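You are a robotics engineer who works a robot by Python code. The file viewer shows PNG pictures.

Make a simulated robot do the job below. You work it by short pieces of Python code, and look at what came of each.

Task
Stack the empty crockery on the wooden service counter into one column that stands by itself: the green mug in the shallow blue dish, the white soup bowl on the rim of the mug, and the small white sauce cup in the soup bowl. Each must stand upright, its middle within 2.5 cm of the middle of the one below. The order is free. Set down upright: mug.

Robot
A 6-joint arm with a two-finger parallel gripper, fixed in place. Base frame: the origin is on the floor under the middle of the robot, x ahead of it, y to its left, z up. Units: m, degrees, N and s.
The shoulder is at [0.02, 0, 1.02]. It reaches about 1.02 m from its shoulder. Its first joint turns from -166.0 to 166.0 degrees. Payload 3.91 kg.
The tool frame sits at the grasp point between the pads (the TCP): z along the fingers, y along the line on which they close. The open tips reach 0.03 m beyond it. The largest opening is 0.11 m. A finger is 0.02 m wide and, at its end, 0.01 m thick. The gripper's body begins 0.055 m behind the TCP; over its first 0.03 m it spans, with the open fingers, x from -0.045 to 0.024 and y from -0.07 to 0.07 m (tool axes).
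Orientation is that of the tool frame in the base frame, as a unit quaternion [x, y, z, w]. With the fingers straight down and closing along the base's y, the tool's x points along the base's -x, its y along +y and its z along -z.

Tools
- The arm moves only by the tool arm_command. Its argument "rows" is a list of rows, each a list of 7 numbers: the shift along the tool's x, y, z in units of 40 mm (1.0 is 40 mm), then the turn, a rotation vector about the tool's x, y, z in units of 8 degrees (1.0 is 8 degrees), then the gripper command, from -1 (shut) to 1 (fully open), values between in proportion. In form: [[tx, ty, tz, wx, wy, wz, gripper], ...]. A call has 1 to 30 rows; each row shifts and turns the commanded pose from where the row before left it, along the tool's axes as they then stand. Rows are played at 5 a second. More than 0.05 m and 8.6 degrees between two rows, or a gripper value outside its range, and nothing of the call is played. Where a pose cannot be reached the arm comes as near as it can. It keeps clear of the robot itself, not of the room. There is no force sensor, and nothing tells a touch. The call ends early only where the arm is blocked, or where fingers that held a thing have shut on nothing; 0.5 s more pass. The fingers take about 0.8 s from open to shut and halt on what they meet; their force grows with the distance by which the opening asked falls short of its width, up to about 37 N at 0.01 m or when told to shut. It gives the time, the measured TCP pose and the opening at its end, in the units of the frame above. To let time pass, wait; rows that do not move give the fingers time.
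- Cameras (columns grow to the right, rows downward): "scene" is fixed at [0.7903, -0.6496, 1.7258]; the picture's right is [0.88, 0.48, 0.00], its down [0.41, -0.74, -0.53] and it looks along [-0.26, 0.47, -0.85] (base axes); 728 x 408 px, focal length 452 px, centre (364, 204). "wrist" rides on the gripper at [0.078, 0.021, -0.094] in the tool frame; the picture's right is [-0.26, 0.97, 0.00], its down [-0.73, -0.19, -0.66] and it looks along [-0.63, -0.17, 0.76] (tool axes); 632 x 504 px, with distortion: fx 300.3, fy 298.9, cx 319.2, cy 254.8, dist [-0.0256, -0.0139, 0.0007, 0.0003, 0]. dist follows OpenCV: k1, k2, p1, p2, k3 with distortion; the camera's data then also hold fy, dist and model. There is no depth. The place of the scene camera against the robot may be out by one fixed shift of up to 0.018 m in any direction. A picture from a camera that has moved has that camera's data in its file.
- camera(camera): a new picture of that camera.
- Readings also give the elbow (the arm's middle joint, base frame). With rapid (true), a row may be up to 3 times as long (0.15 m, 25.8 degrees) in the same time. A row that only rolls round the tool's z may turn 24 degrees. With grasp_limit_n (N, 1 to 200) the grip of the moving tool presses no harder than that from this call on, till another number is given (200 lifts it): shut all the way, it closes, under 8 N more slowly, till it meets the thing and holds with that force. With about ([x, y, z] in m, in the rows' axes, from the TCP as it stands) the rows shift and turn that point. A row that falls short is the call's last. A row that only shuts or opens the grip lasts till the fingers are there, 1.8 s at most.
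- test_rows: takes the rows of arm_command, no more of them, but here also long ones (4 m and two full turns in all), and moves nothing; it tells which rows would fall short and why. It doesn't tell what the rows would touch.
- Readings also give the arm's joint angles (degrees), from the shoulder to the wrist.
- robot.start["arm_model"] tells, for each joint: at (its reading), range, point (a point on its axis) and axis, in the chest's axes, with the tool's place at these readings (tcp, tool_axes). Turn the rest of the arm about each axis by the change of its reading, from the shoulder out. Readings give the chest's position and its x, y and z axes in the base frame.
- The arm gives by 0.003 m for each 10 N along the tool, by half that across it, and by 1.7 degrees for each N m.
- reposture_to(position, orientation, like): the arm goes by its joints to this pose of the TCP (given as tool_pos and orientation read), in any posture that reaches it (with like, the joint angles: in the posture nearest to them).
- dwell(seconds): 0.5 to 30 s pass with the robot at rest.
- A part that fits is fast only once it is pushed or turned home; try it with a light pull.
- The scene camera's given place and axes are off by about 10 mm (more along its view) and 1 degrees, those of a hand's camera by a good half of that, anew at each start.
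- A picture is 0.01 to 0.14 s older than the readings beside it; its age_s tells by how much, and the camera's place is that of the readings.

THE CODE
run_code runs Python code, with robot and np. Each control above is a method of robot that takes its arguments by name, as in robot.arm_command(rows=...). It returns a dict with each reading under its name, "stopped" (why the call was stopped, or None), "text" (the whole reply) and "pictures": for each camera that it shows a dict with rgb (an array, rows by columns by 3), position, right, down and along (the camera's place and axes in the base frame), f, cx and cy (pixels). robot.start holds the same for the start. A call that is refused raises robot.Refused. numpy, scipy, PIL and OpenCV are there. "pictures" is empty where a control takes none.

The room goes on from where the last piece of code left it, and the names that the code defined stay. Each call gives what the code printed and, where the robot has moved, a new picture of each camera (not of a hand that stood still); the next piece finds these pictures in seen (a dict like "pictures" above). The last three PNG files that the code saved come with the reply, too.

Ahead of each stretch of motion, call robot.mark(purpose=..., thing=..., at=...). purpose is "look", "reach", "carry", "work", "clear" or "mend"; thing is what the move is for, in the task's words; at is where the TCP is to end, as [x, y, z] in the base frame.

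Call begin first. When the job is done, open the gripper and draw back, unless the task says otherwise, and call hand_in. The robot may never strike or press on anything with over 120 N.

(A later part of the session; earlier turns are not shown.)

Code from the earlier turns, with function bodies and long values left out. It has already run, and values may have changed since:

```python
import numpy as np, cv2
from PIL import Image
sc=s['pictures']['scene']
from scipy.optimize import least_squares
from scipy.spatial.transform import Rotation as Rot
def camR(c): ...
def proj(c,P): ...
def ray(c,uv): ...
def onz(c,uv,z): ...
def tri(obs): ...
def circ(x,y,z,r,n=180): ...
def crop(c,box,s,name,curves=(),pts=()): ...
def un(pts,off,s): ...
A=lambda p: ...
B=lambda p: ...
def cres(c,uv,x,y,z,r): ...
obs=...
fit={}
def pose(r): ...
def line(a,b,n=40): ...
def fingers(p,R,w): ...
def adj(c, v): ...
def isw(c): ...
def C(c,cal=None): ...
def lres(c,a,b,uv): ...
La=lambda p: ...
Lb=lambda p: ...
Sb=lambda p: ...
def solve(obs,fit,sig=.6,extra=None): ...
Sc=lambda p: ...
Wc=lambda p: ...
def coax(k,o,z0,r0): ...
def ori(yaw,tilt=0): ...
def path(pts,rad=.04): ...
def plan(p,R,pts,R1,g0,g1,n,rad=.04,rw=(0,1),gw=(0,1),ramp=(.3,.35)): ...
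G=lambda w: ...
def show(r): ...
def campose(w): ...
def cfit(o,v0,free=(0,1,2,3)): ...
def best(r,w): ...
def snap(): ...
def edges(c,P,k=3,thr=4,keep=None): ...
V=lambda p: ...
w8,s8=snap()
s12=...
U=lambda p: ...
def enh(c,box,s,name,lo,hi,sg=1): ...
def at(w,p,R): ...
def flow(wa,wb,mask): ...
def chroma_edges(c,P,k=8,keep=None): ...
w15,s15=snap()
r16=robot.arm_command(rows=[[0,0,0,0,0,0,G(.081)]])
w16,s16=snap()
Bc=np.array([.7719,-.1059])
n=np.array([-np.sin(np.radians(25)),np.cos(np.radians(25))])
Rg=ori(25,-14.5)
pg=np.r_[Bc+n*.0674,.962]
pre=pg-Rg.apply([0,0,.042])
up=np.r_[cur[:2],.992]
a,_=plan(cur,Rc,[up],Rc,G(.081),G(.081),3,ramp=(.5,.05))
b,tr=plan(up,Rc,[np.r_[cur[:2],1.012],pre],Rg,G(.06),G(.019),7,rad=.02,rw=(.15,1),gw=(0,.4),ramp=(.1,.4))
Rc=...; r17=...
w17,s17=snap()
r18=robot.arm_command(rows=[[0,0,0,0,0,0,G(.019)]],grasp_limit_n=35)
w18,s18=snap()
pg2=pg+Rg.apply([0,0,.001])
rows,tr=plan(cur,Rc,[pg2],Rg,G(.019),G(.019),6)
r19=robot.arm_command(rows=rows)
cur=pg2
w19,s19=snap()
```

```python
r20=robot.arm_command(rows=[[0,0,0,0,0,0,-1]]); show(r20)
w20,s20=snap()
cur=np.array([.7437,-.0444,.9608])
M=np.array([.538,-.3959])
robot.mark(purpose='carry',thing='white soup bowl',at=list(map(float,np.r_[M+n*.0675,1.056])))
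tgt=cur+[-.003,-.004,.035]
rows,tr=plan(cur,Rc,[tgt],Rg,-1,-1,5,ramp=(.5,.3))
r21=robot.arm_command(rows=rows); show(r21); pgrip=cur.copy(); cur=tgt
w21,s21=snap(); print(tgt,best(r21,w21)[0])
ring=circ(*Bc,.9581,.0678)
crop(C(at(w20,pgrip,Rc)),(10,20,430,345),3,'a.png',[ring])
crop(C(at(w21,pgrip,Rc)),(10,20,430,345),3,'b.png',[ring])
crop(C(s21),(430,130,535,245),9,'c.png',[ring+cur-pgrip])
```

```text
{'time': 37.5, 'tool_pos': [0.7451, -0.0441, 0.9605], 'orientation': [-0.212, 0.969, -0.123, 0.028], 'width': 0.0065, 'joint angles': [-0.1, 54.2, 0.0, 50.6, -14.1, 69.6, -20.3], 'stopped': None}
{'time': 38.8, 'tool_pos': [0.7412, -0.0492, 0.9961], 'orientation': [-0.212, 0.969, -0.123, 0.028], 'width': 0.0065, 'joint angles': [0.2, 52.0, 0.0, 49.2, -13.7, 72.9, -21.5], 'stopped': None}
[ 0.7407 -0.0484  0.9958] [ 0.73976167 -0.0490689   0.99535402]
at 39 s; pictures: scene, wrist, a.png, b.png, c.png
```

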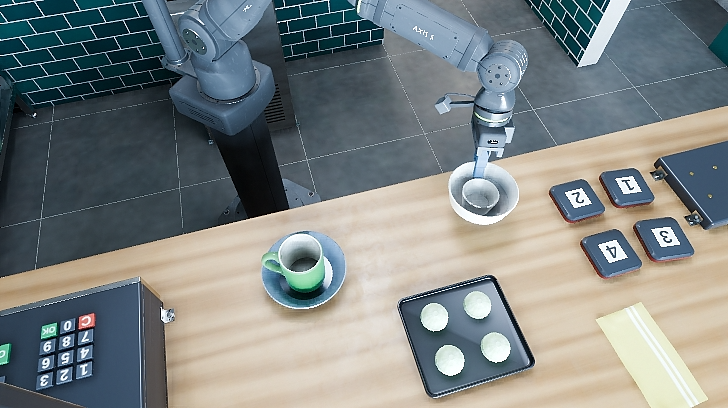

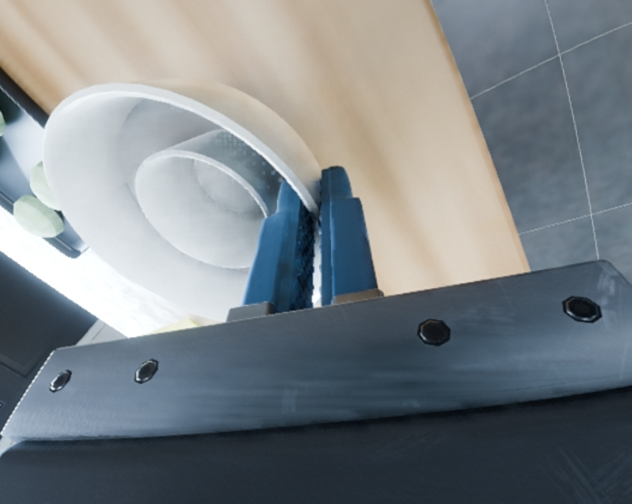

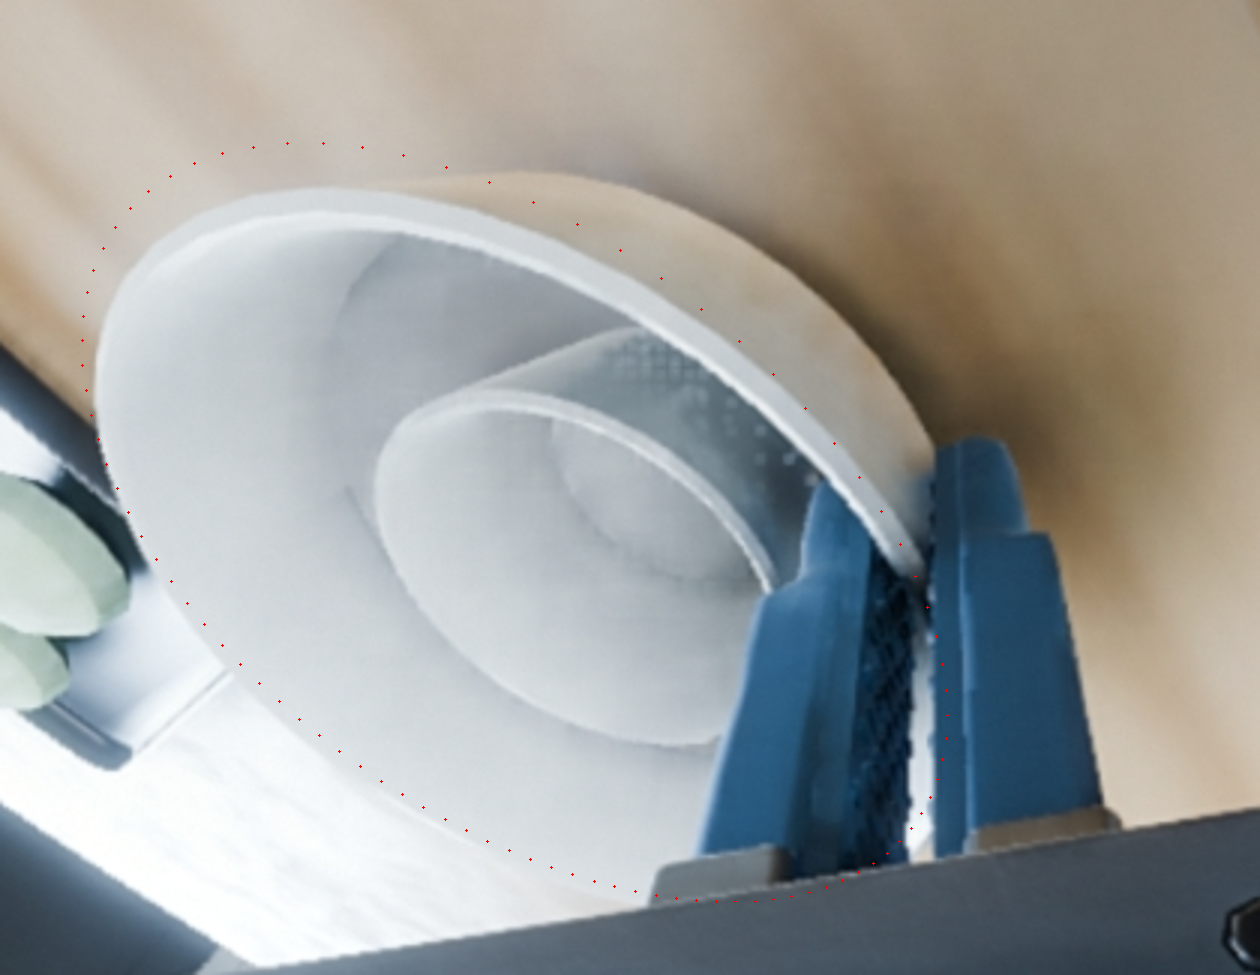

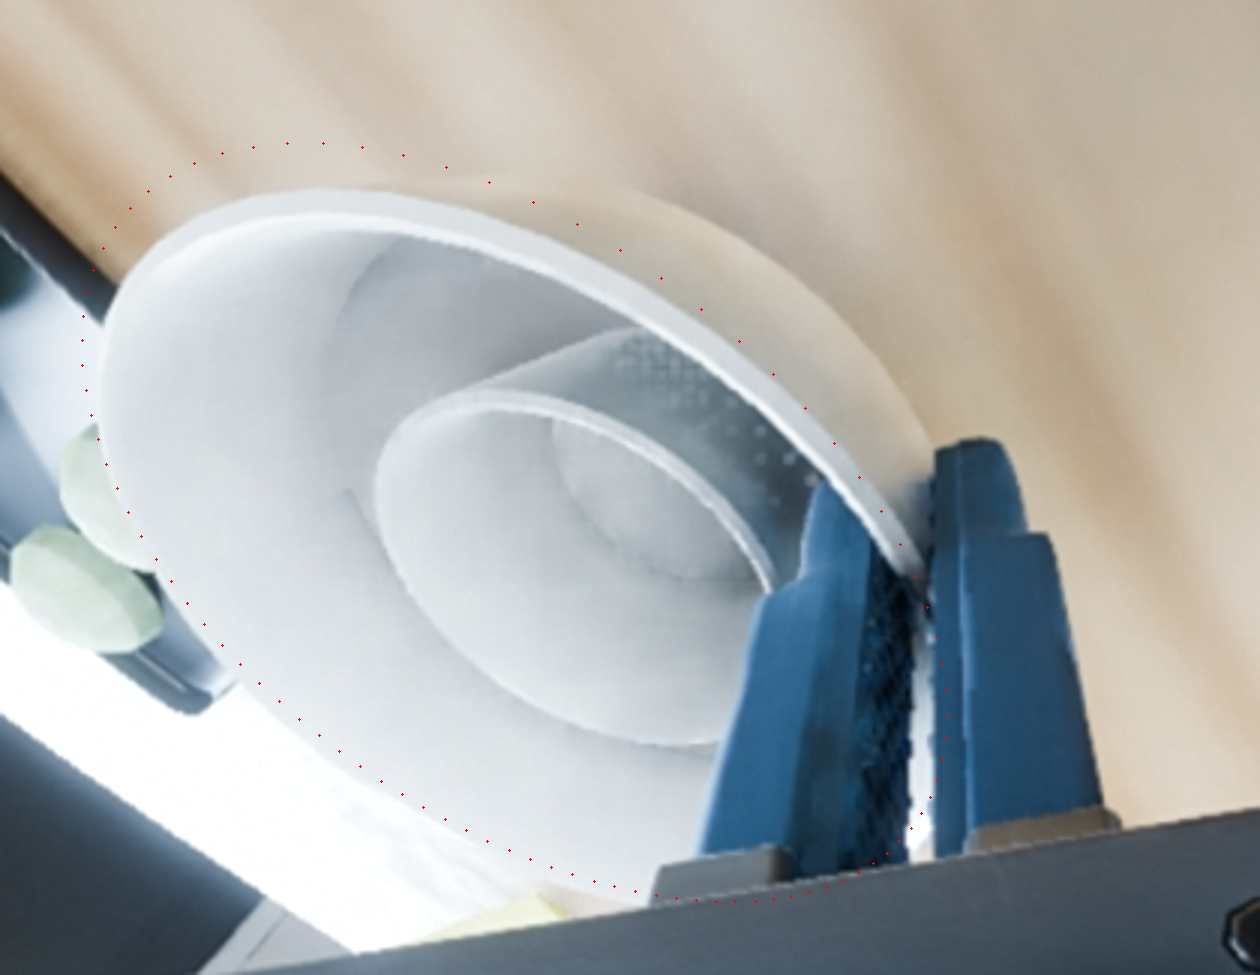

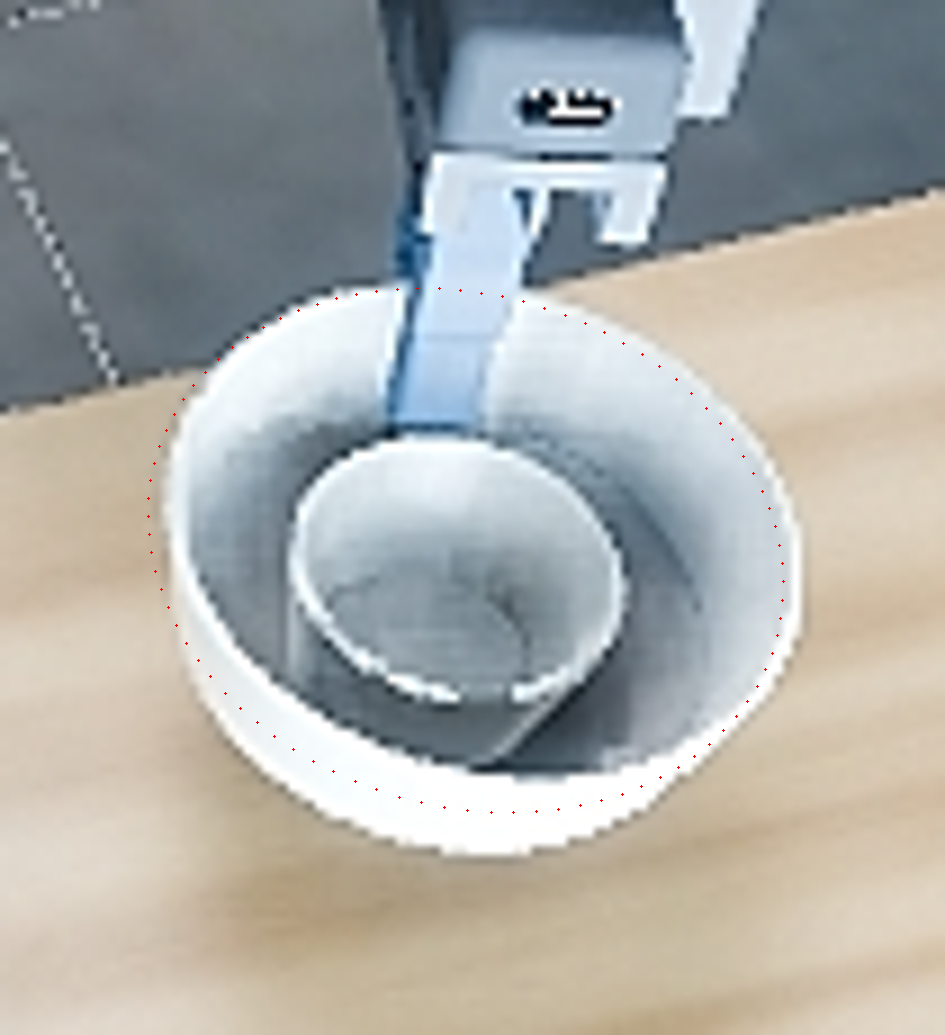

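```python
U=lambda p:un(p,(30,20),3); V=lambda p:un(p,(10,20),3); S=lambda p:un(p,(430,130),9)
def ring3(v,z,r,nn=720,off=(0,0)):
    return Rot.from_rotvec([v[3],v[4],0]).apply(circ(*off,z,r,nn))+v[:3]
def rres(c,uv,P):
    pc=proj(C(c),P); N=len(pc); i=np.linalg.norm(uv[:,None]-pc[None],axis=2).argmin(1)
    t=pc[(i+1)%N]-pc[i-1]; t/=np.linalg.norm(t,axis=1)[:,None]; e=uv-pc[i]
    return e[:,0]*t[:,1]-e[:,1]*t[:,0]
def fit5(o,v0):
    r=least_squares(lambda v:np.concatenate([rres(c,uv,ring3(v,*zr)) for c,uv,zr in o]),v0,x_scale=.01,loss='soft_l1')
    print(r.x[:3].round(4),np.degrees(r.x[3:]).round(2),'rms',np.sqrt(np.mean(r.fun**2)).round(2)); return r.x
RIM=(0,.0678); KO=(-.0353,.0597); KI=(-.0305,.0558)
a19=at(w19,pgrip,Rg); a21=at(w21,cur,Rg)
v0=np.r_[Bc,.9581,0,0]
ob=[(a19,U([(250,141),(140,160),(60,220),(23,350),(45,470),(100,565),(165,650)]),RIM),
    (a19,U([(470,139),(600,170),(720,245),(820,350),(875,460)]),KO),
    (a19,U([(295,240),(330,203),(275,442),(292,485)]),KI),
    (sc,obs['bowl'][0][1],RIM),(sc,Sc([(1120,591),(1000,563),(900,485),(862,410),(1220,568)]),KO)]
vb=fit5(ob,v0)
inb=U([(260,184),(360,198),(480,245),(600,318),(700,410),(760,478)])
RI=least_squares(lambda x:rres(a19,inb,ring3(vb,*x)),[0,.064],x_scale=.01).x; print(RI)
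cb=U([(420,367),(350,376),(310,415),(298,470),(335,570),(420,660),(520,715),(590,729)])
CU=least_squares(lambda x:rres(a19,cb,ring3(vb,*x)),[-.017,.036],x_scale=.01); print(CU.x,CU.fun.round(1)); CU=CU.x
oa=[(a21,V([(330,188),(220,205),(130,272),(98,390),(112,480),(155,570),(215,665),(330,770)]),RIM),
    (a21,V([(540,173),(660,198),(780,266),(880,360),(930,440)]),KO),
    (a21,V([(350,292),(390,245),(347,490),(368,527)]),KI),
    (a21,V([(350,230),(450,245),(560,287),(660,340),(760,420),(820,477)]),RI),
    (a21,V([(500,391),(430,402),(388,440),(374,495),(410,595),(500,688),(600,735),(680,746)]),CU),
    (s21,S([(370,288),(270,322),(195,400),(164,495),(560,306),(680,366),(765,460),(803,570),(770,680)]),RIM),
    (s21,S([(490,856),(370,833),(260,768),(195,690),(600,833)]),KO)]
va=fit5(oa,v0+np.r_[cur-pgrip,0,0]); fit5(oa[:5],va); fit5(oa[5:],va); fit5(ob[:3],v0); fit5(ob[3:],v0)
print('local tilt',np.degrees(Rot.from_euler('z',-25,degrees=True).apply([*(va-vb)[3:],0])))
cs=[ring3(va,*x,180) for x in(RIM,KO,CU)]
crop(C(a21),(10,20,430,345),3,'b.png',cs); crop(C(s21),(430,130,535,245),9,'c.png',cs)
```

```text
[ 0.7716 -0.1054  0.958 ] [-0.09  0.08] rms 0.81
[0.00171385 0.06419987]
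[-0.01582725  0.03654606] [ 1.3 -0.6 -0.8 -1.  -0.1  0.4  0.7  1.4]
[ 0.7721 -0.1064  0.9936] [-1.87  0.43] rms 1.01
[ 0.7722 -0.1065  0.9935] [-1.94  0.42] rms 1.19
[ 0.7715 -0.1098  0.9985] [-2.1  -0.15] rms 0.21
[ 0.7712 -0.1047  0.9592] [0.49 0.19] rms 0.89
[ 0.7716 -0.1082  0.9608] [ 0.92 -2.78] rms 0.22
local tilt [-1.4708572   1.06536541  0.        ]
at 39 s; pictures: b.png, c.png
```

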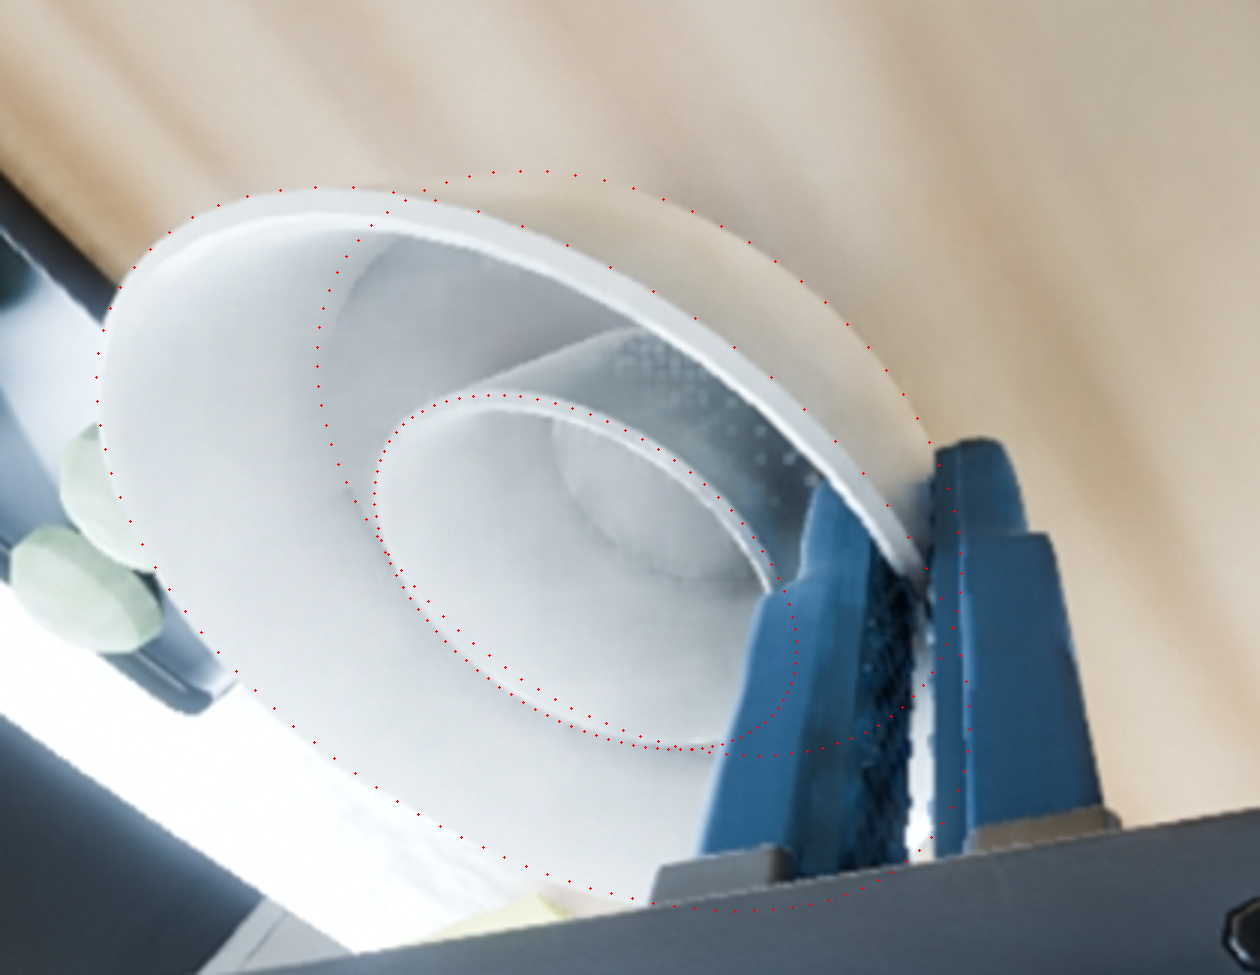

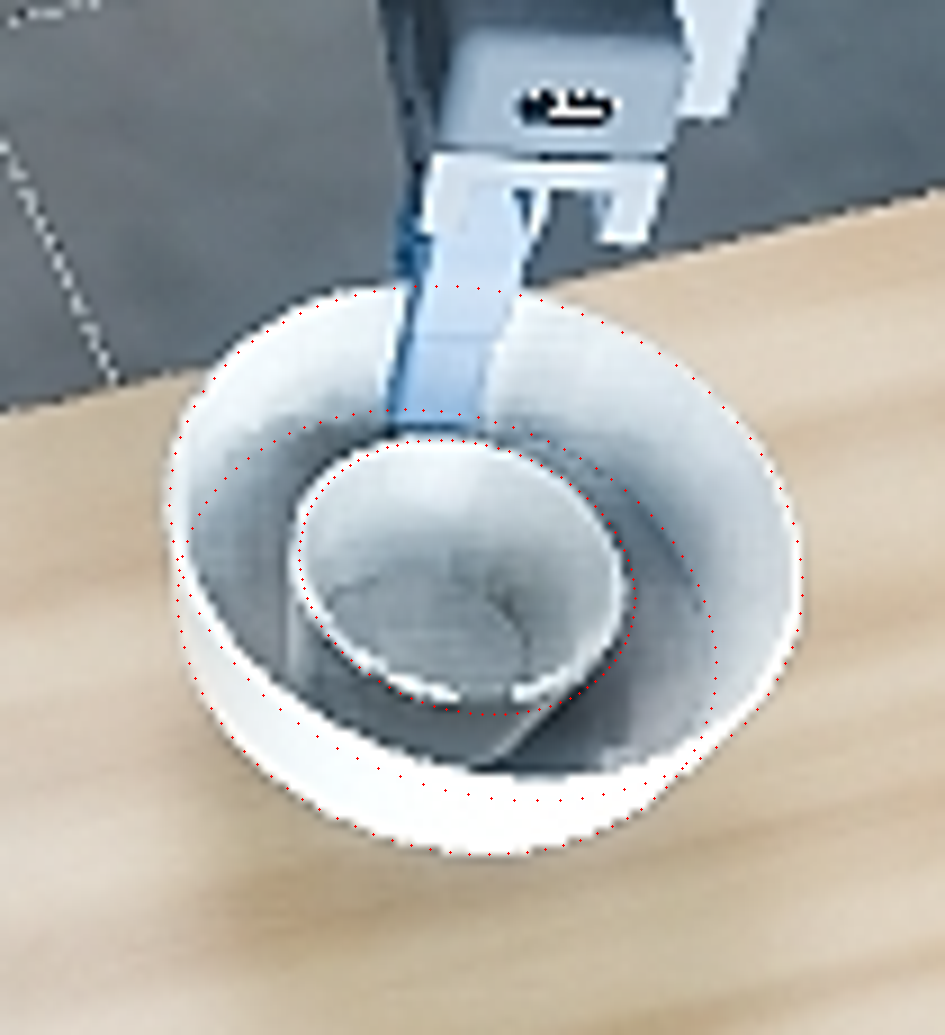

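```python
Rfix=Rot.from_rotvec(np.radians([2.0,-.35,0])); Rp=Rfix*Rg
boff=Rg.inv().apply(va[:3]+[.0003,-.0005,0]-cur)
def tcp_for(b): return np.array(b)-Rp.apply(boff)
tgt=tcp_for([*M,1.074]); print(tgt)
mid=cur+(tgt-cur)*.4; mid[2]=1.098
rows,tr=plan(cur,Rc,[mid,tgt+[0,0,.022],tgt],Rp,-1,-1,20,rad=[.1,.021],rw=(0,.5))
t=robot.test_rows(rows=rows)['text']; print(t)
assert t.startswith('every')
r22=robot.arm_command(rows=rows); show(r22); cur=tgt; Rc=Rp
w22,s22=snap(); print(best(r22,w22)[0],np.degrees((best(r22,w22)[1]*Rp.inv()).as_rotvec()))
vp=np.r_[M,1.074,0,0]; cs=[ring3(vp,*x,180) for x in(RIM,KO)]+[circ(*fit['dish']),circ(*M,.9985,.0395),circ(*M,.9045,.0363)]
crop(C(at(w22,cur,Rc)),(10,0,430,345),3,'b.png',cs); crop(C(s22),(235,185,360,320),8,'c.png',cs)
```

```text
[ 0.50624499 -0.33755378  1.07800658]
every row is in reach
{'time': 43.1, 'tool_pos': [0.5045, -0.3368, 1.0778], 'orientation': [-0.213, 0.97, -0.111, 0.034], 'width': 0.0067, 'joint angles': [32.7, 27.7, 0.0, 76.6, -6.8, 64.1, -55.1], 'stopped': None}
[ 0.5040985  -0.33648964  1.07775121] [-0.34272304 -0.06692193 -0.13516346]
at 43 s; pictures: scene, wrist, b.png, c.png
```

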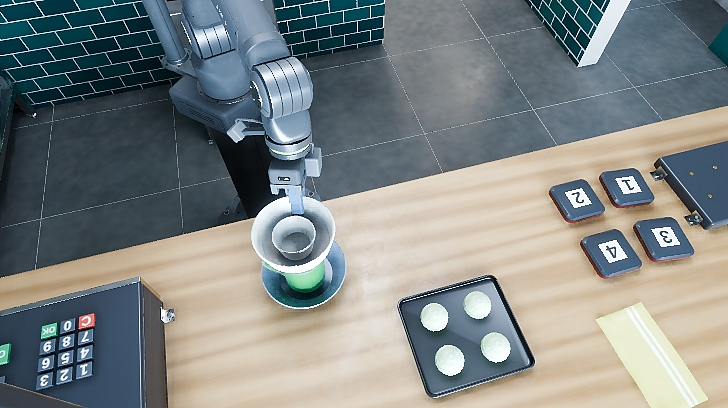

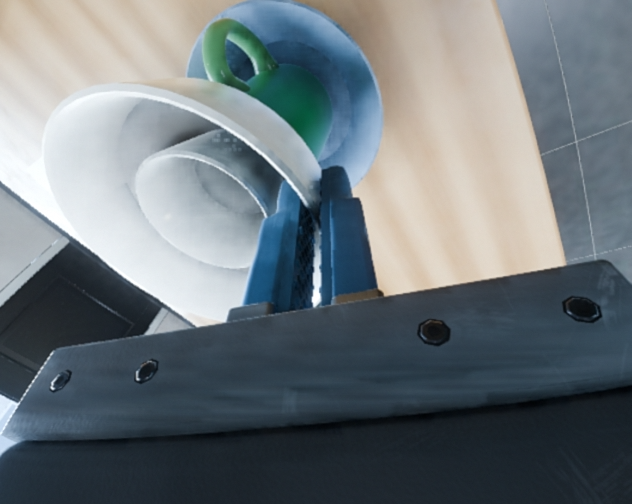

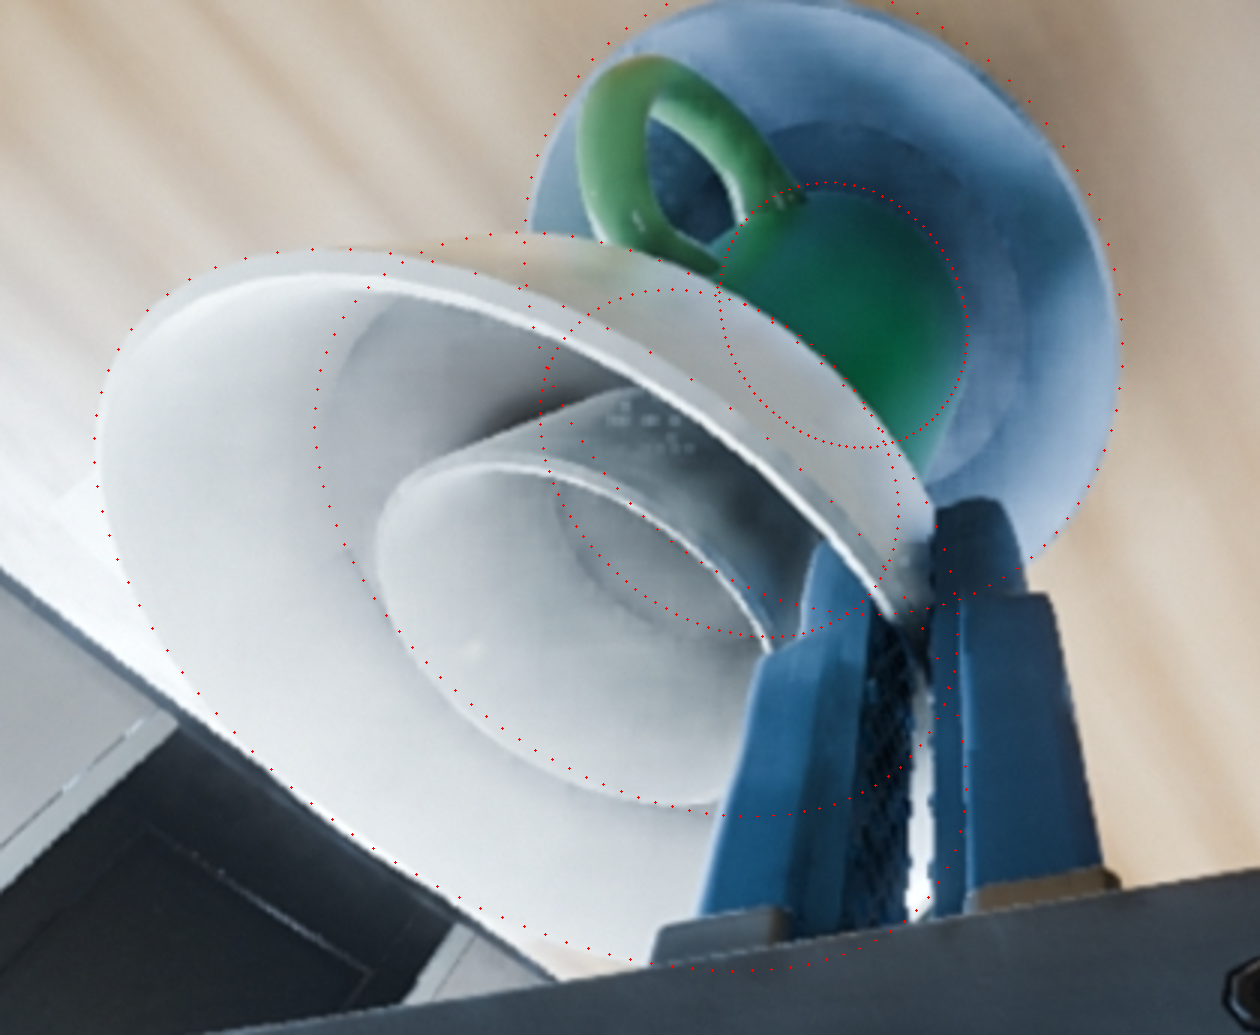

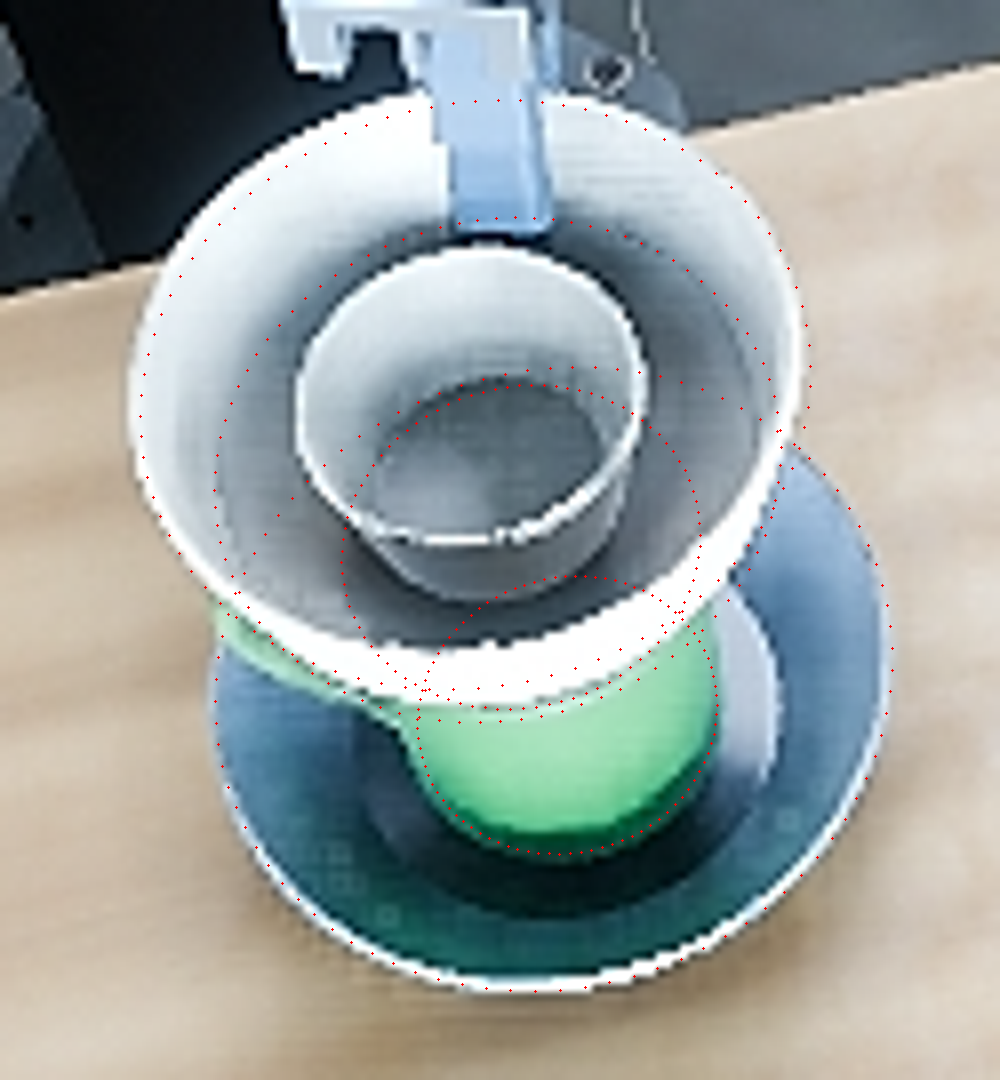

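```python
V=lambda p:un(p,(10,0),3); S=lambda p:un(p,(235,185),8)
p22,R22=best(r22,w22)
de=V([(527,225),(548,140),(620,48),(700,8),(900,15),(1000,85),(1080,195),(1120,330),(1105,450),(1050,540)])
for P_,R_ in((cur,Rc),(p22,R22)):
    c=at(w22,P_,R_); d=cfit([(c,de)],fit['dish'],(0,1,2)); print('bowl-dish',((P_+R_.apply(boff))[:2]-d[:2]).round(4))
be=S([(420,92),(300,133),(190,230),(128,390),(150,510),(210,595),(580,97),(700,152),(780,250),(804,350),(785,440)])
cfit([(s22,be)],[*M,1.074,.0678],(0,1))
cfit([(s12,un([(450,184),(340,222),(262,365),(310,465),(430,511),(560,455),(623,335),(570,228)],(245,210),8))],[*M,.9985,.0395],(0,1))
cfit([(w8,un([(635,345),(800,388),(930,505),(967,640),(910,830),(780,930),(635,960),(480,922),(360,820),(306,660),(350,505),(480,378)],(160,0),4))],[*M,.9985,.0395],(0,1,2))
cfit([(w8,un([(300,0),(200,130),(140,300),(132,420),(170,600),(260,740),(1000,25),(1095,170),(1148,380),(1120,560),(1000,770)],(160,0),4))],fit['dish'],(0,1,2))
```

```text
[ 0.5402 -0.3956  0.9319  0.0798] rms 0.63 10
bowl-dish [-0.0022 -0.0003]
[ 0.538  -0.3955  0.9322  0.0798] rms 0.68 10
bowl-dish [-0.0023  0.0006]
[ 0.534  -0.394   1.074   0.0678] rms 0.41 11
[ 0.5381 -0.3959  0.9985  0.0395] rms 0.24 8
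[ 0.5391 -0.3951  0.9965  0.0395] rms 0.45 12
[ 0.539  -0.3949  0.9327  0.0798] rms 0.59 11
at 43 s; pictures: none, as the robot has not moved
```

```python
c22=cur.copy()
tgt=cur+[.0026,-.0006,-.019]
rows,tr=plan(cur,Rc,[cur+[.0026,-.0006,-.008],tgt],Rp,-1,-1,6,rad=.004,ramp=(.2,.7))
r23=robot.arm_command(rows=rows); show(r23); cur=tgt
w23,s23=snap(); print(cur,best(r23,w23)[0],np.degrees((best(r23,w23)[1]*Rp.inv()).as_rotvec()))
def dishfit(w,p):
    c=at(w,p,Rp); v=np.r_[.5402,-.3956,.932,.0798]
    kp=lambda u:(u[0]>290 and u[1]<172) or (u[0]<215 and u[1]<68)
    e=edges(c,circ(*v),k=4,keep=kp); 
    uv0=proj(C(c),v[:3])[0]; e=e[(e[:,0]>355)|(e[:,1]<68)]
    return cfit([(c,e)],v,(0,1,2))
dishfit(w22,c22); dishfit(w23,cur)
d=np.abs(w23['rgb'].astype(int)-w22['rgb']).max(2); Image.fromarray(np.clip(d*4,0,255).astype('uint8')).resize((1264,1008)).save('a.png')
vp=np.r_[M,1.055,0,0]; cs=[ring3(vp,*x,180) for x in(RIM,KO)]+[circ(*fit['dish']),circ(*M,.9045,.0363)]
crop(C(s23),(235,185,360,320),8,'c.png',cs)
```

```text
{'time': 44.4, 'tool_pos': [0.5087, -0.3379, 1.0606], 'orientation': [-0.213, 0.97, -0.111, 0.034], 'width': 0.0065, 'joint angles': [32.6, 28.8, 0.0, 77.7, -7.1, 61.8, -54.6], 'stopped': None}
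[ 0.50884499 -0.33815378  1.05900658] [ 0.507841   -0.33781575  1.06061831] [-0.52373457 -0.16462365 -0.17111805]
[ 0.5412 -0.3954  0.9308  0.0798] rms 1.42 65
[ 0.54   -0.3952  0.9294  0.0798] rms 1.21 61
at 44 s; pictures: scene, wrist, a.png, c.png
```

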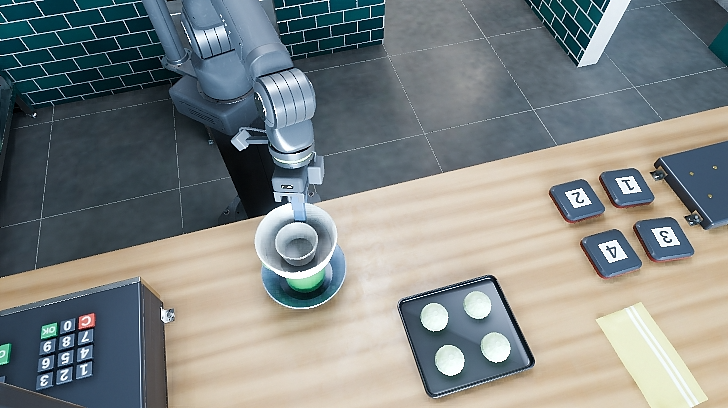

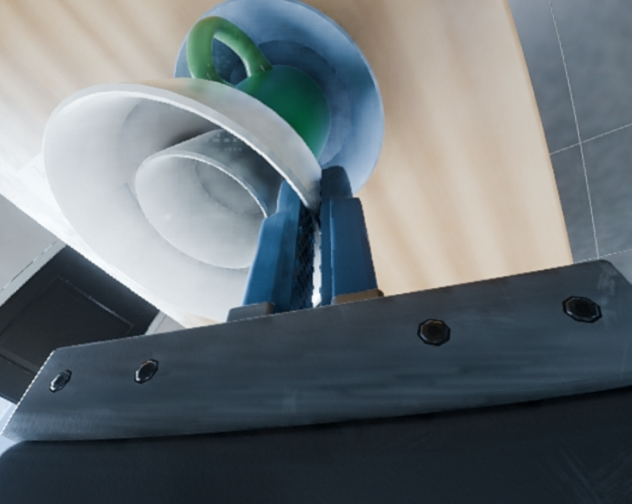

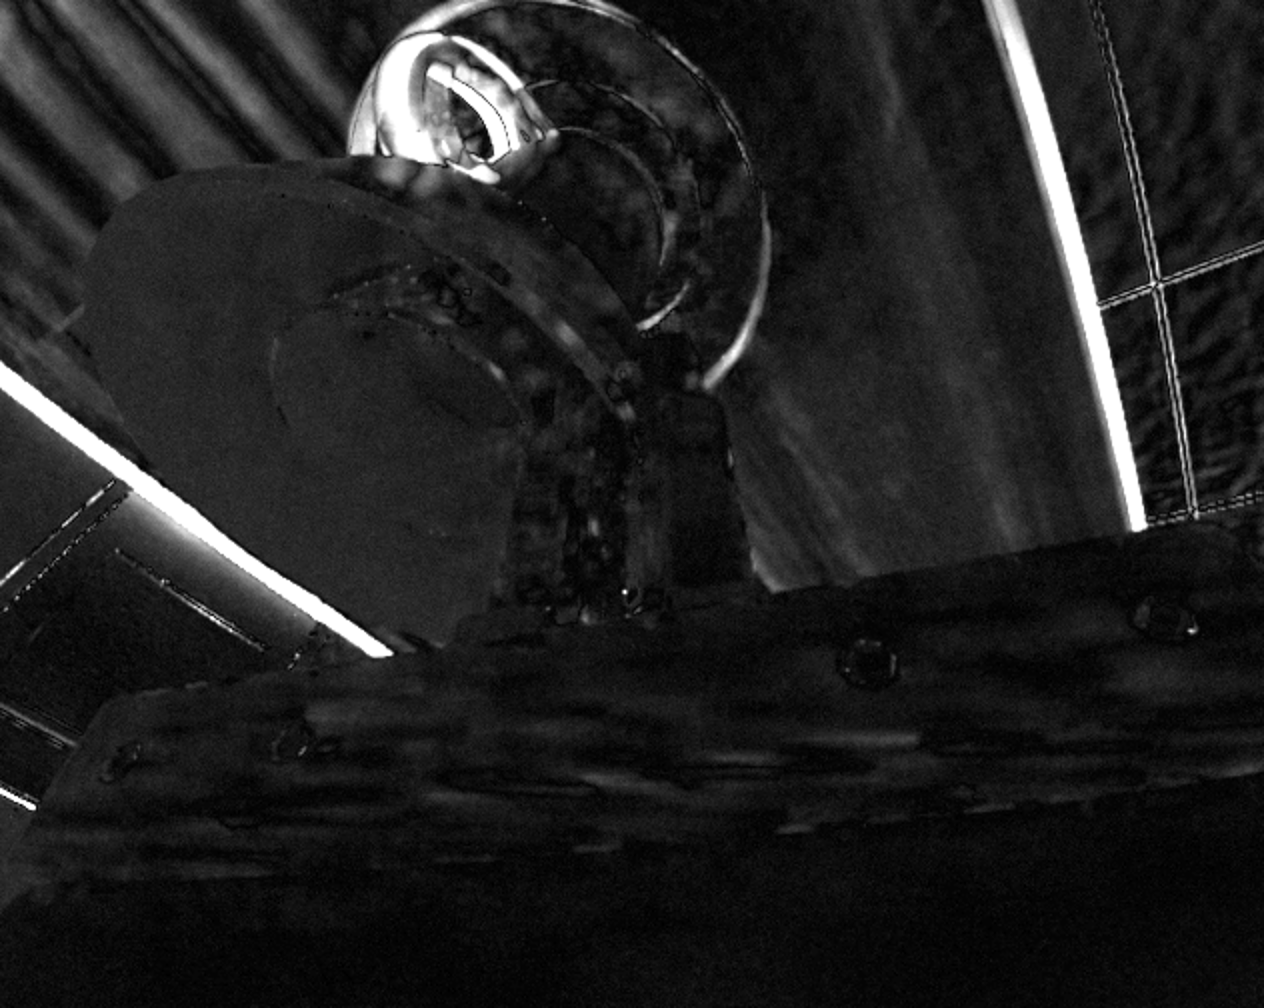

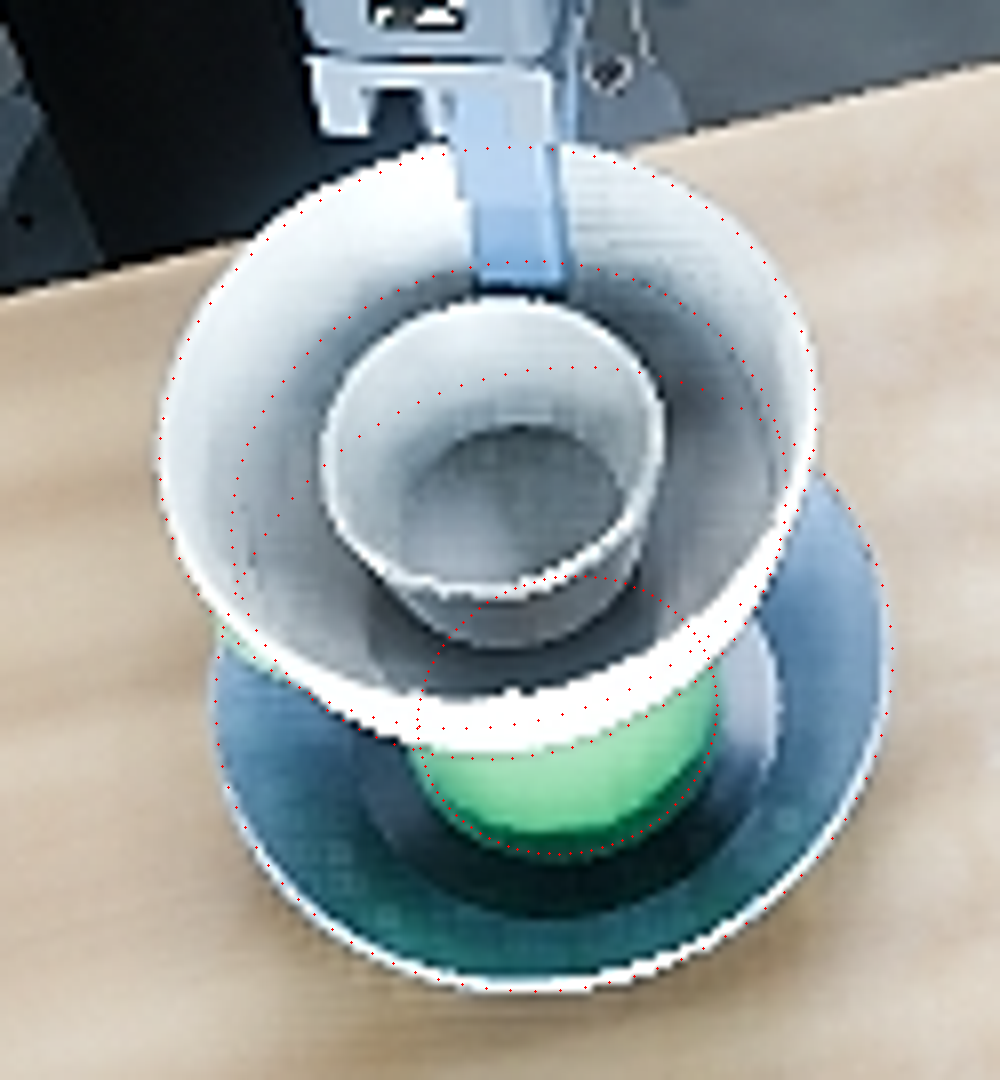

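```python
c23=cur.copy(); tgt=cur+[0,0,-.0025]
rows,tr=plan(cur,Rc,[tgt],Rp,-1,-1,2)
r24=robot.arm_command(rows=rows); show(r24); cur=tgt
w24,s24=snap(); print(cur,best(r24,w24)[0],np.degrees((best(r24,w24)[1]*Rp.inv()).as_rotvec()))
dishfit(w23,c23); dishfit(w24,cur)
d=np.abs(w24['rgb'].astype(int)-w23['rgb']).max(2); Image.fromarray(np.clip(d*4,0,255).astype('uint8')).resize((1264,1008)).save('a.png')
d=np.abs(s24['rgb'].astype(int)-s23['rgb']).max(2)[130:320,220:370]; Image.fromarray(np.clip(d*3,0,255).astype('uint8')).resize((900,1140)).save('b.png')
def shift(a,b,box):
    x0,y0,x1,y1=box; f=lambda c:cv2.cvtColor(c['rgb'],cv2.COLOR_RGB2GRAY)[y0:y1,x0:x1].astype('float32')
    return cv2.findTransformECC(f(a),f(b),np.eye(2,3,dtype='float32'),cv2.MOTION_TRANSLATION)[1][:,2]
print('cup shift px',shift(s23,s24,(272,222,320,268)),'free would be',proj(C(s24),[*M,1.0375])-proj(C(s24),[*M,1.04]))
```

```text
{'time': 45.3, 'tool_pos': [0.5087, -0.3375, 1.0603], 'orientation': [-0.211, 0.97, -0.114, 0.034], 'width': 0.0065, 'joint angles': [32.4, 28.8, 0.0, 77.8, -7.5, 61.6, -54.1], 'stopped': None}
[ 0.50884499 -0.33815378  1.05650658] [ 0.50863649 -0.33718302  1.06003582] [-0.79942942 -0.24986803 -0.38371419]
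[ 0.54   -0.3952  0.9294  0.0798] rms 1.21 61
[ 0.5396 -0.395   0.9277  0.0798] rms 1.22 58
cup shift px [ 0.12911731 -0.3051632 ] free would be [[0.18458209 0.67482635]]
at 45 s; pictures: scene, wrist, a.png, b.png
```

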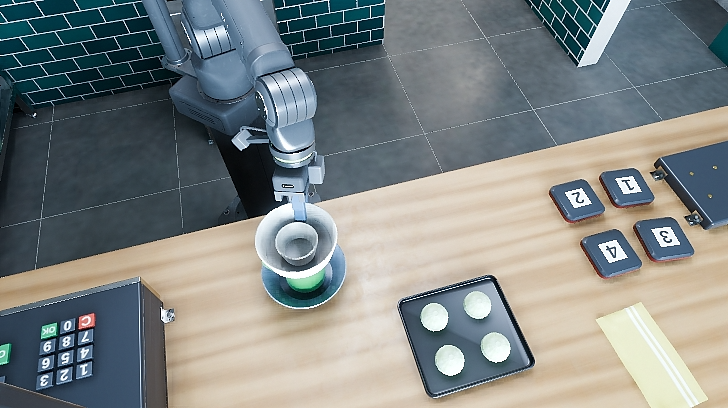

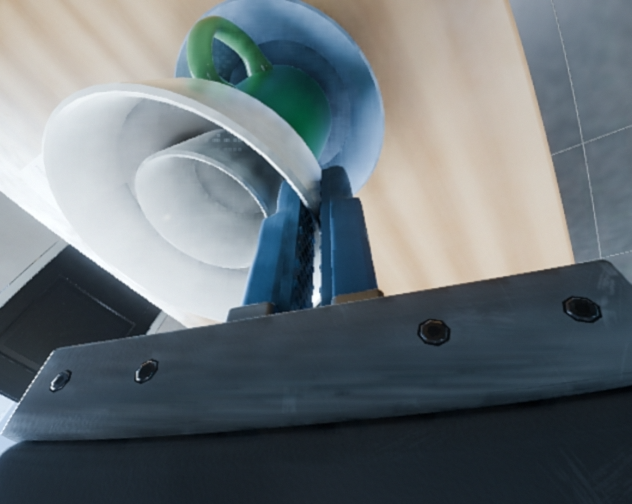

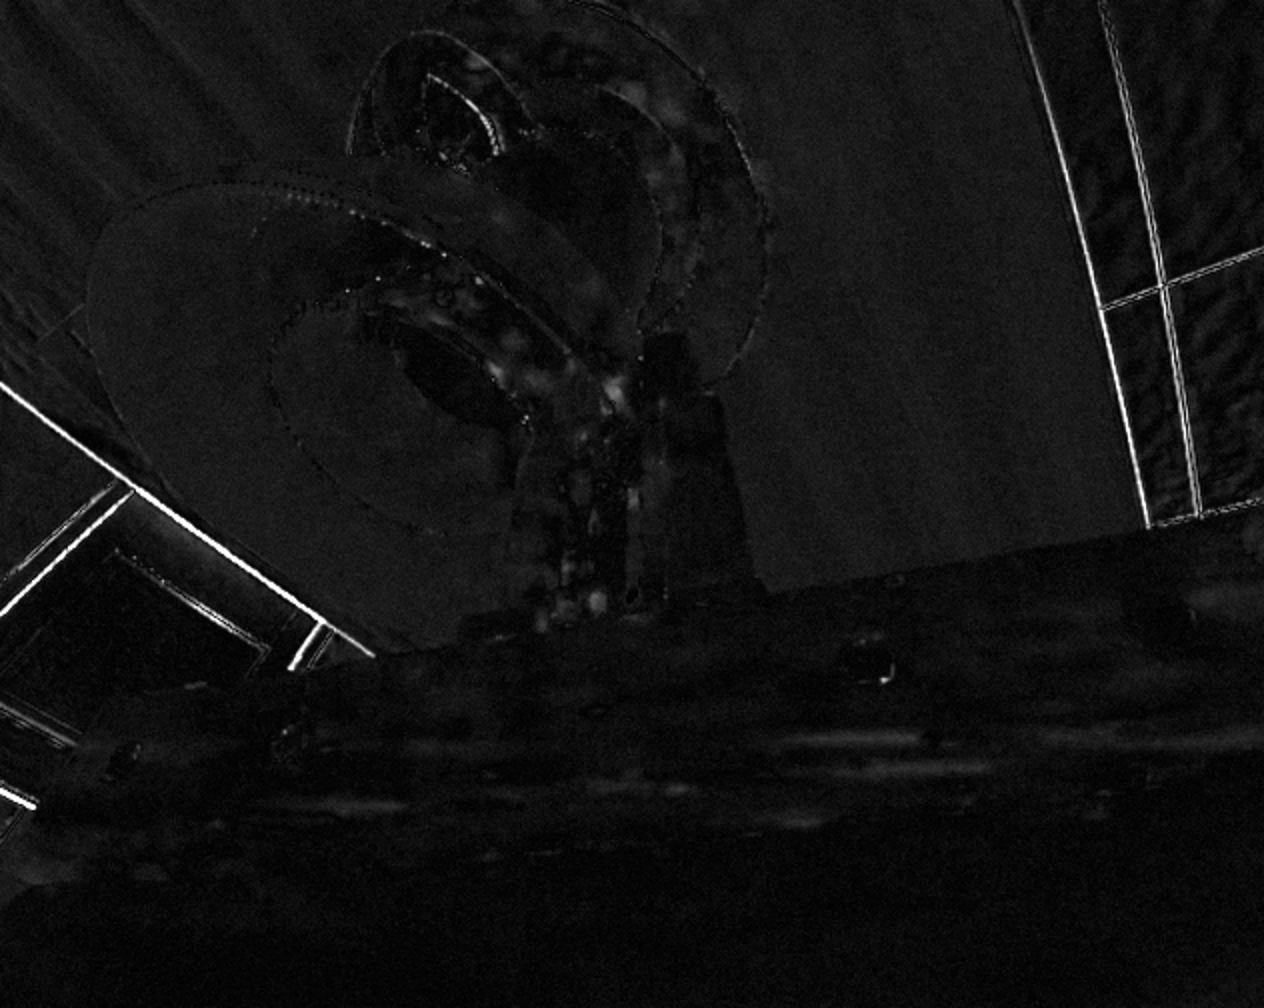

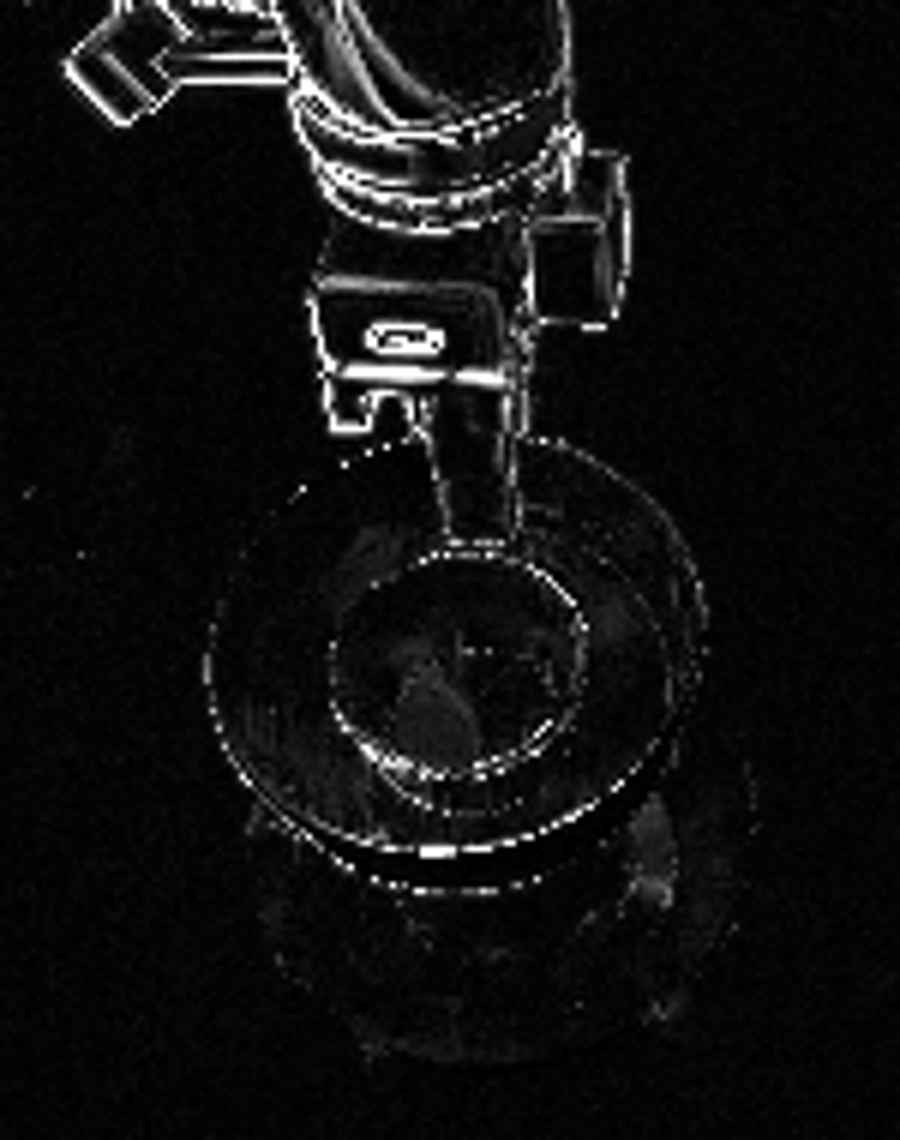

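```python
end=cur+[0,0,.003]-Rp.apply([0,0,.06])+[-.025,.055,.055]
robot.mark(purpose='clear',thing='white soup bowl',at=list(map(float,end)))
tgt=cur+[0,0,.003]
rows=[[*map(float,Rp.inv().apply([0,0,.003])/.04),0,0,0,-1],[0,0,0,0,0,0,G(.019)]]
r25=robot.arm_command(rows=rows); show(r25); cur=tgt
w25,s25=snap()
crop(C(s25),(235,185,360,320),8,'c.png',cs)
```

```text
{'time': 46.2, 'tool_pos': [0.5089, -0.336, 1.0588], 'orientation': [-0.211, 0.971, -0.108, 0.037], 'width': 0.0194, 'joint angles': [32.7, 28.9, 0.0, 77.8, -6.5, 61.6, -54.8], 'stopped': None}
at 46 s; pictures: scene, wrist, c.png
```

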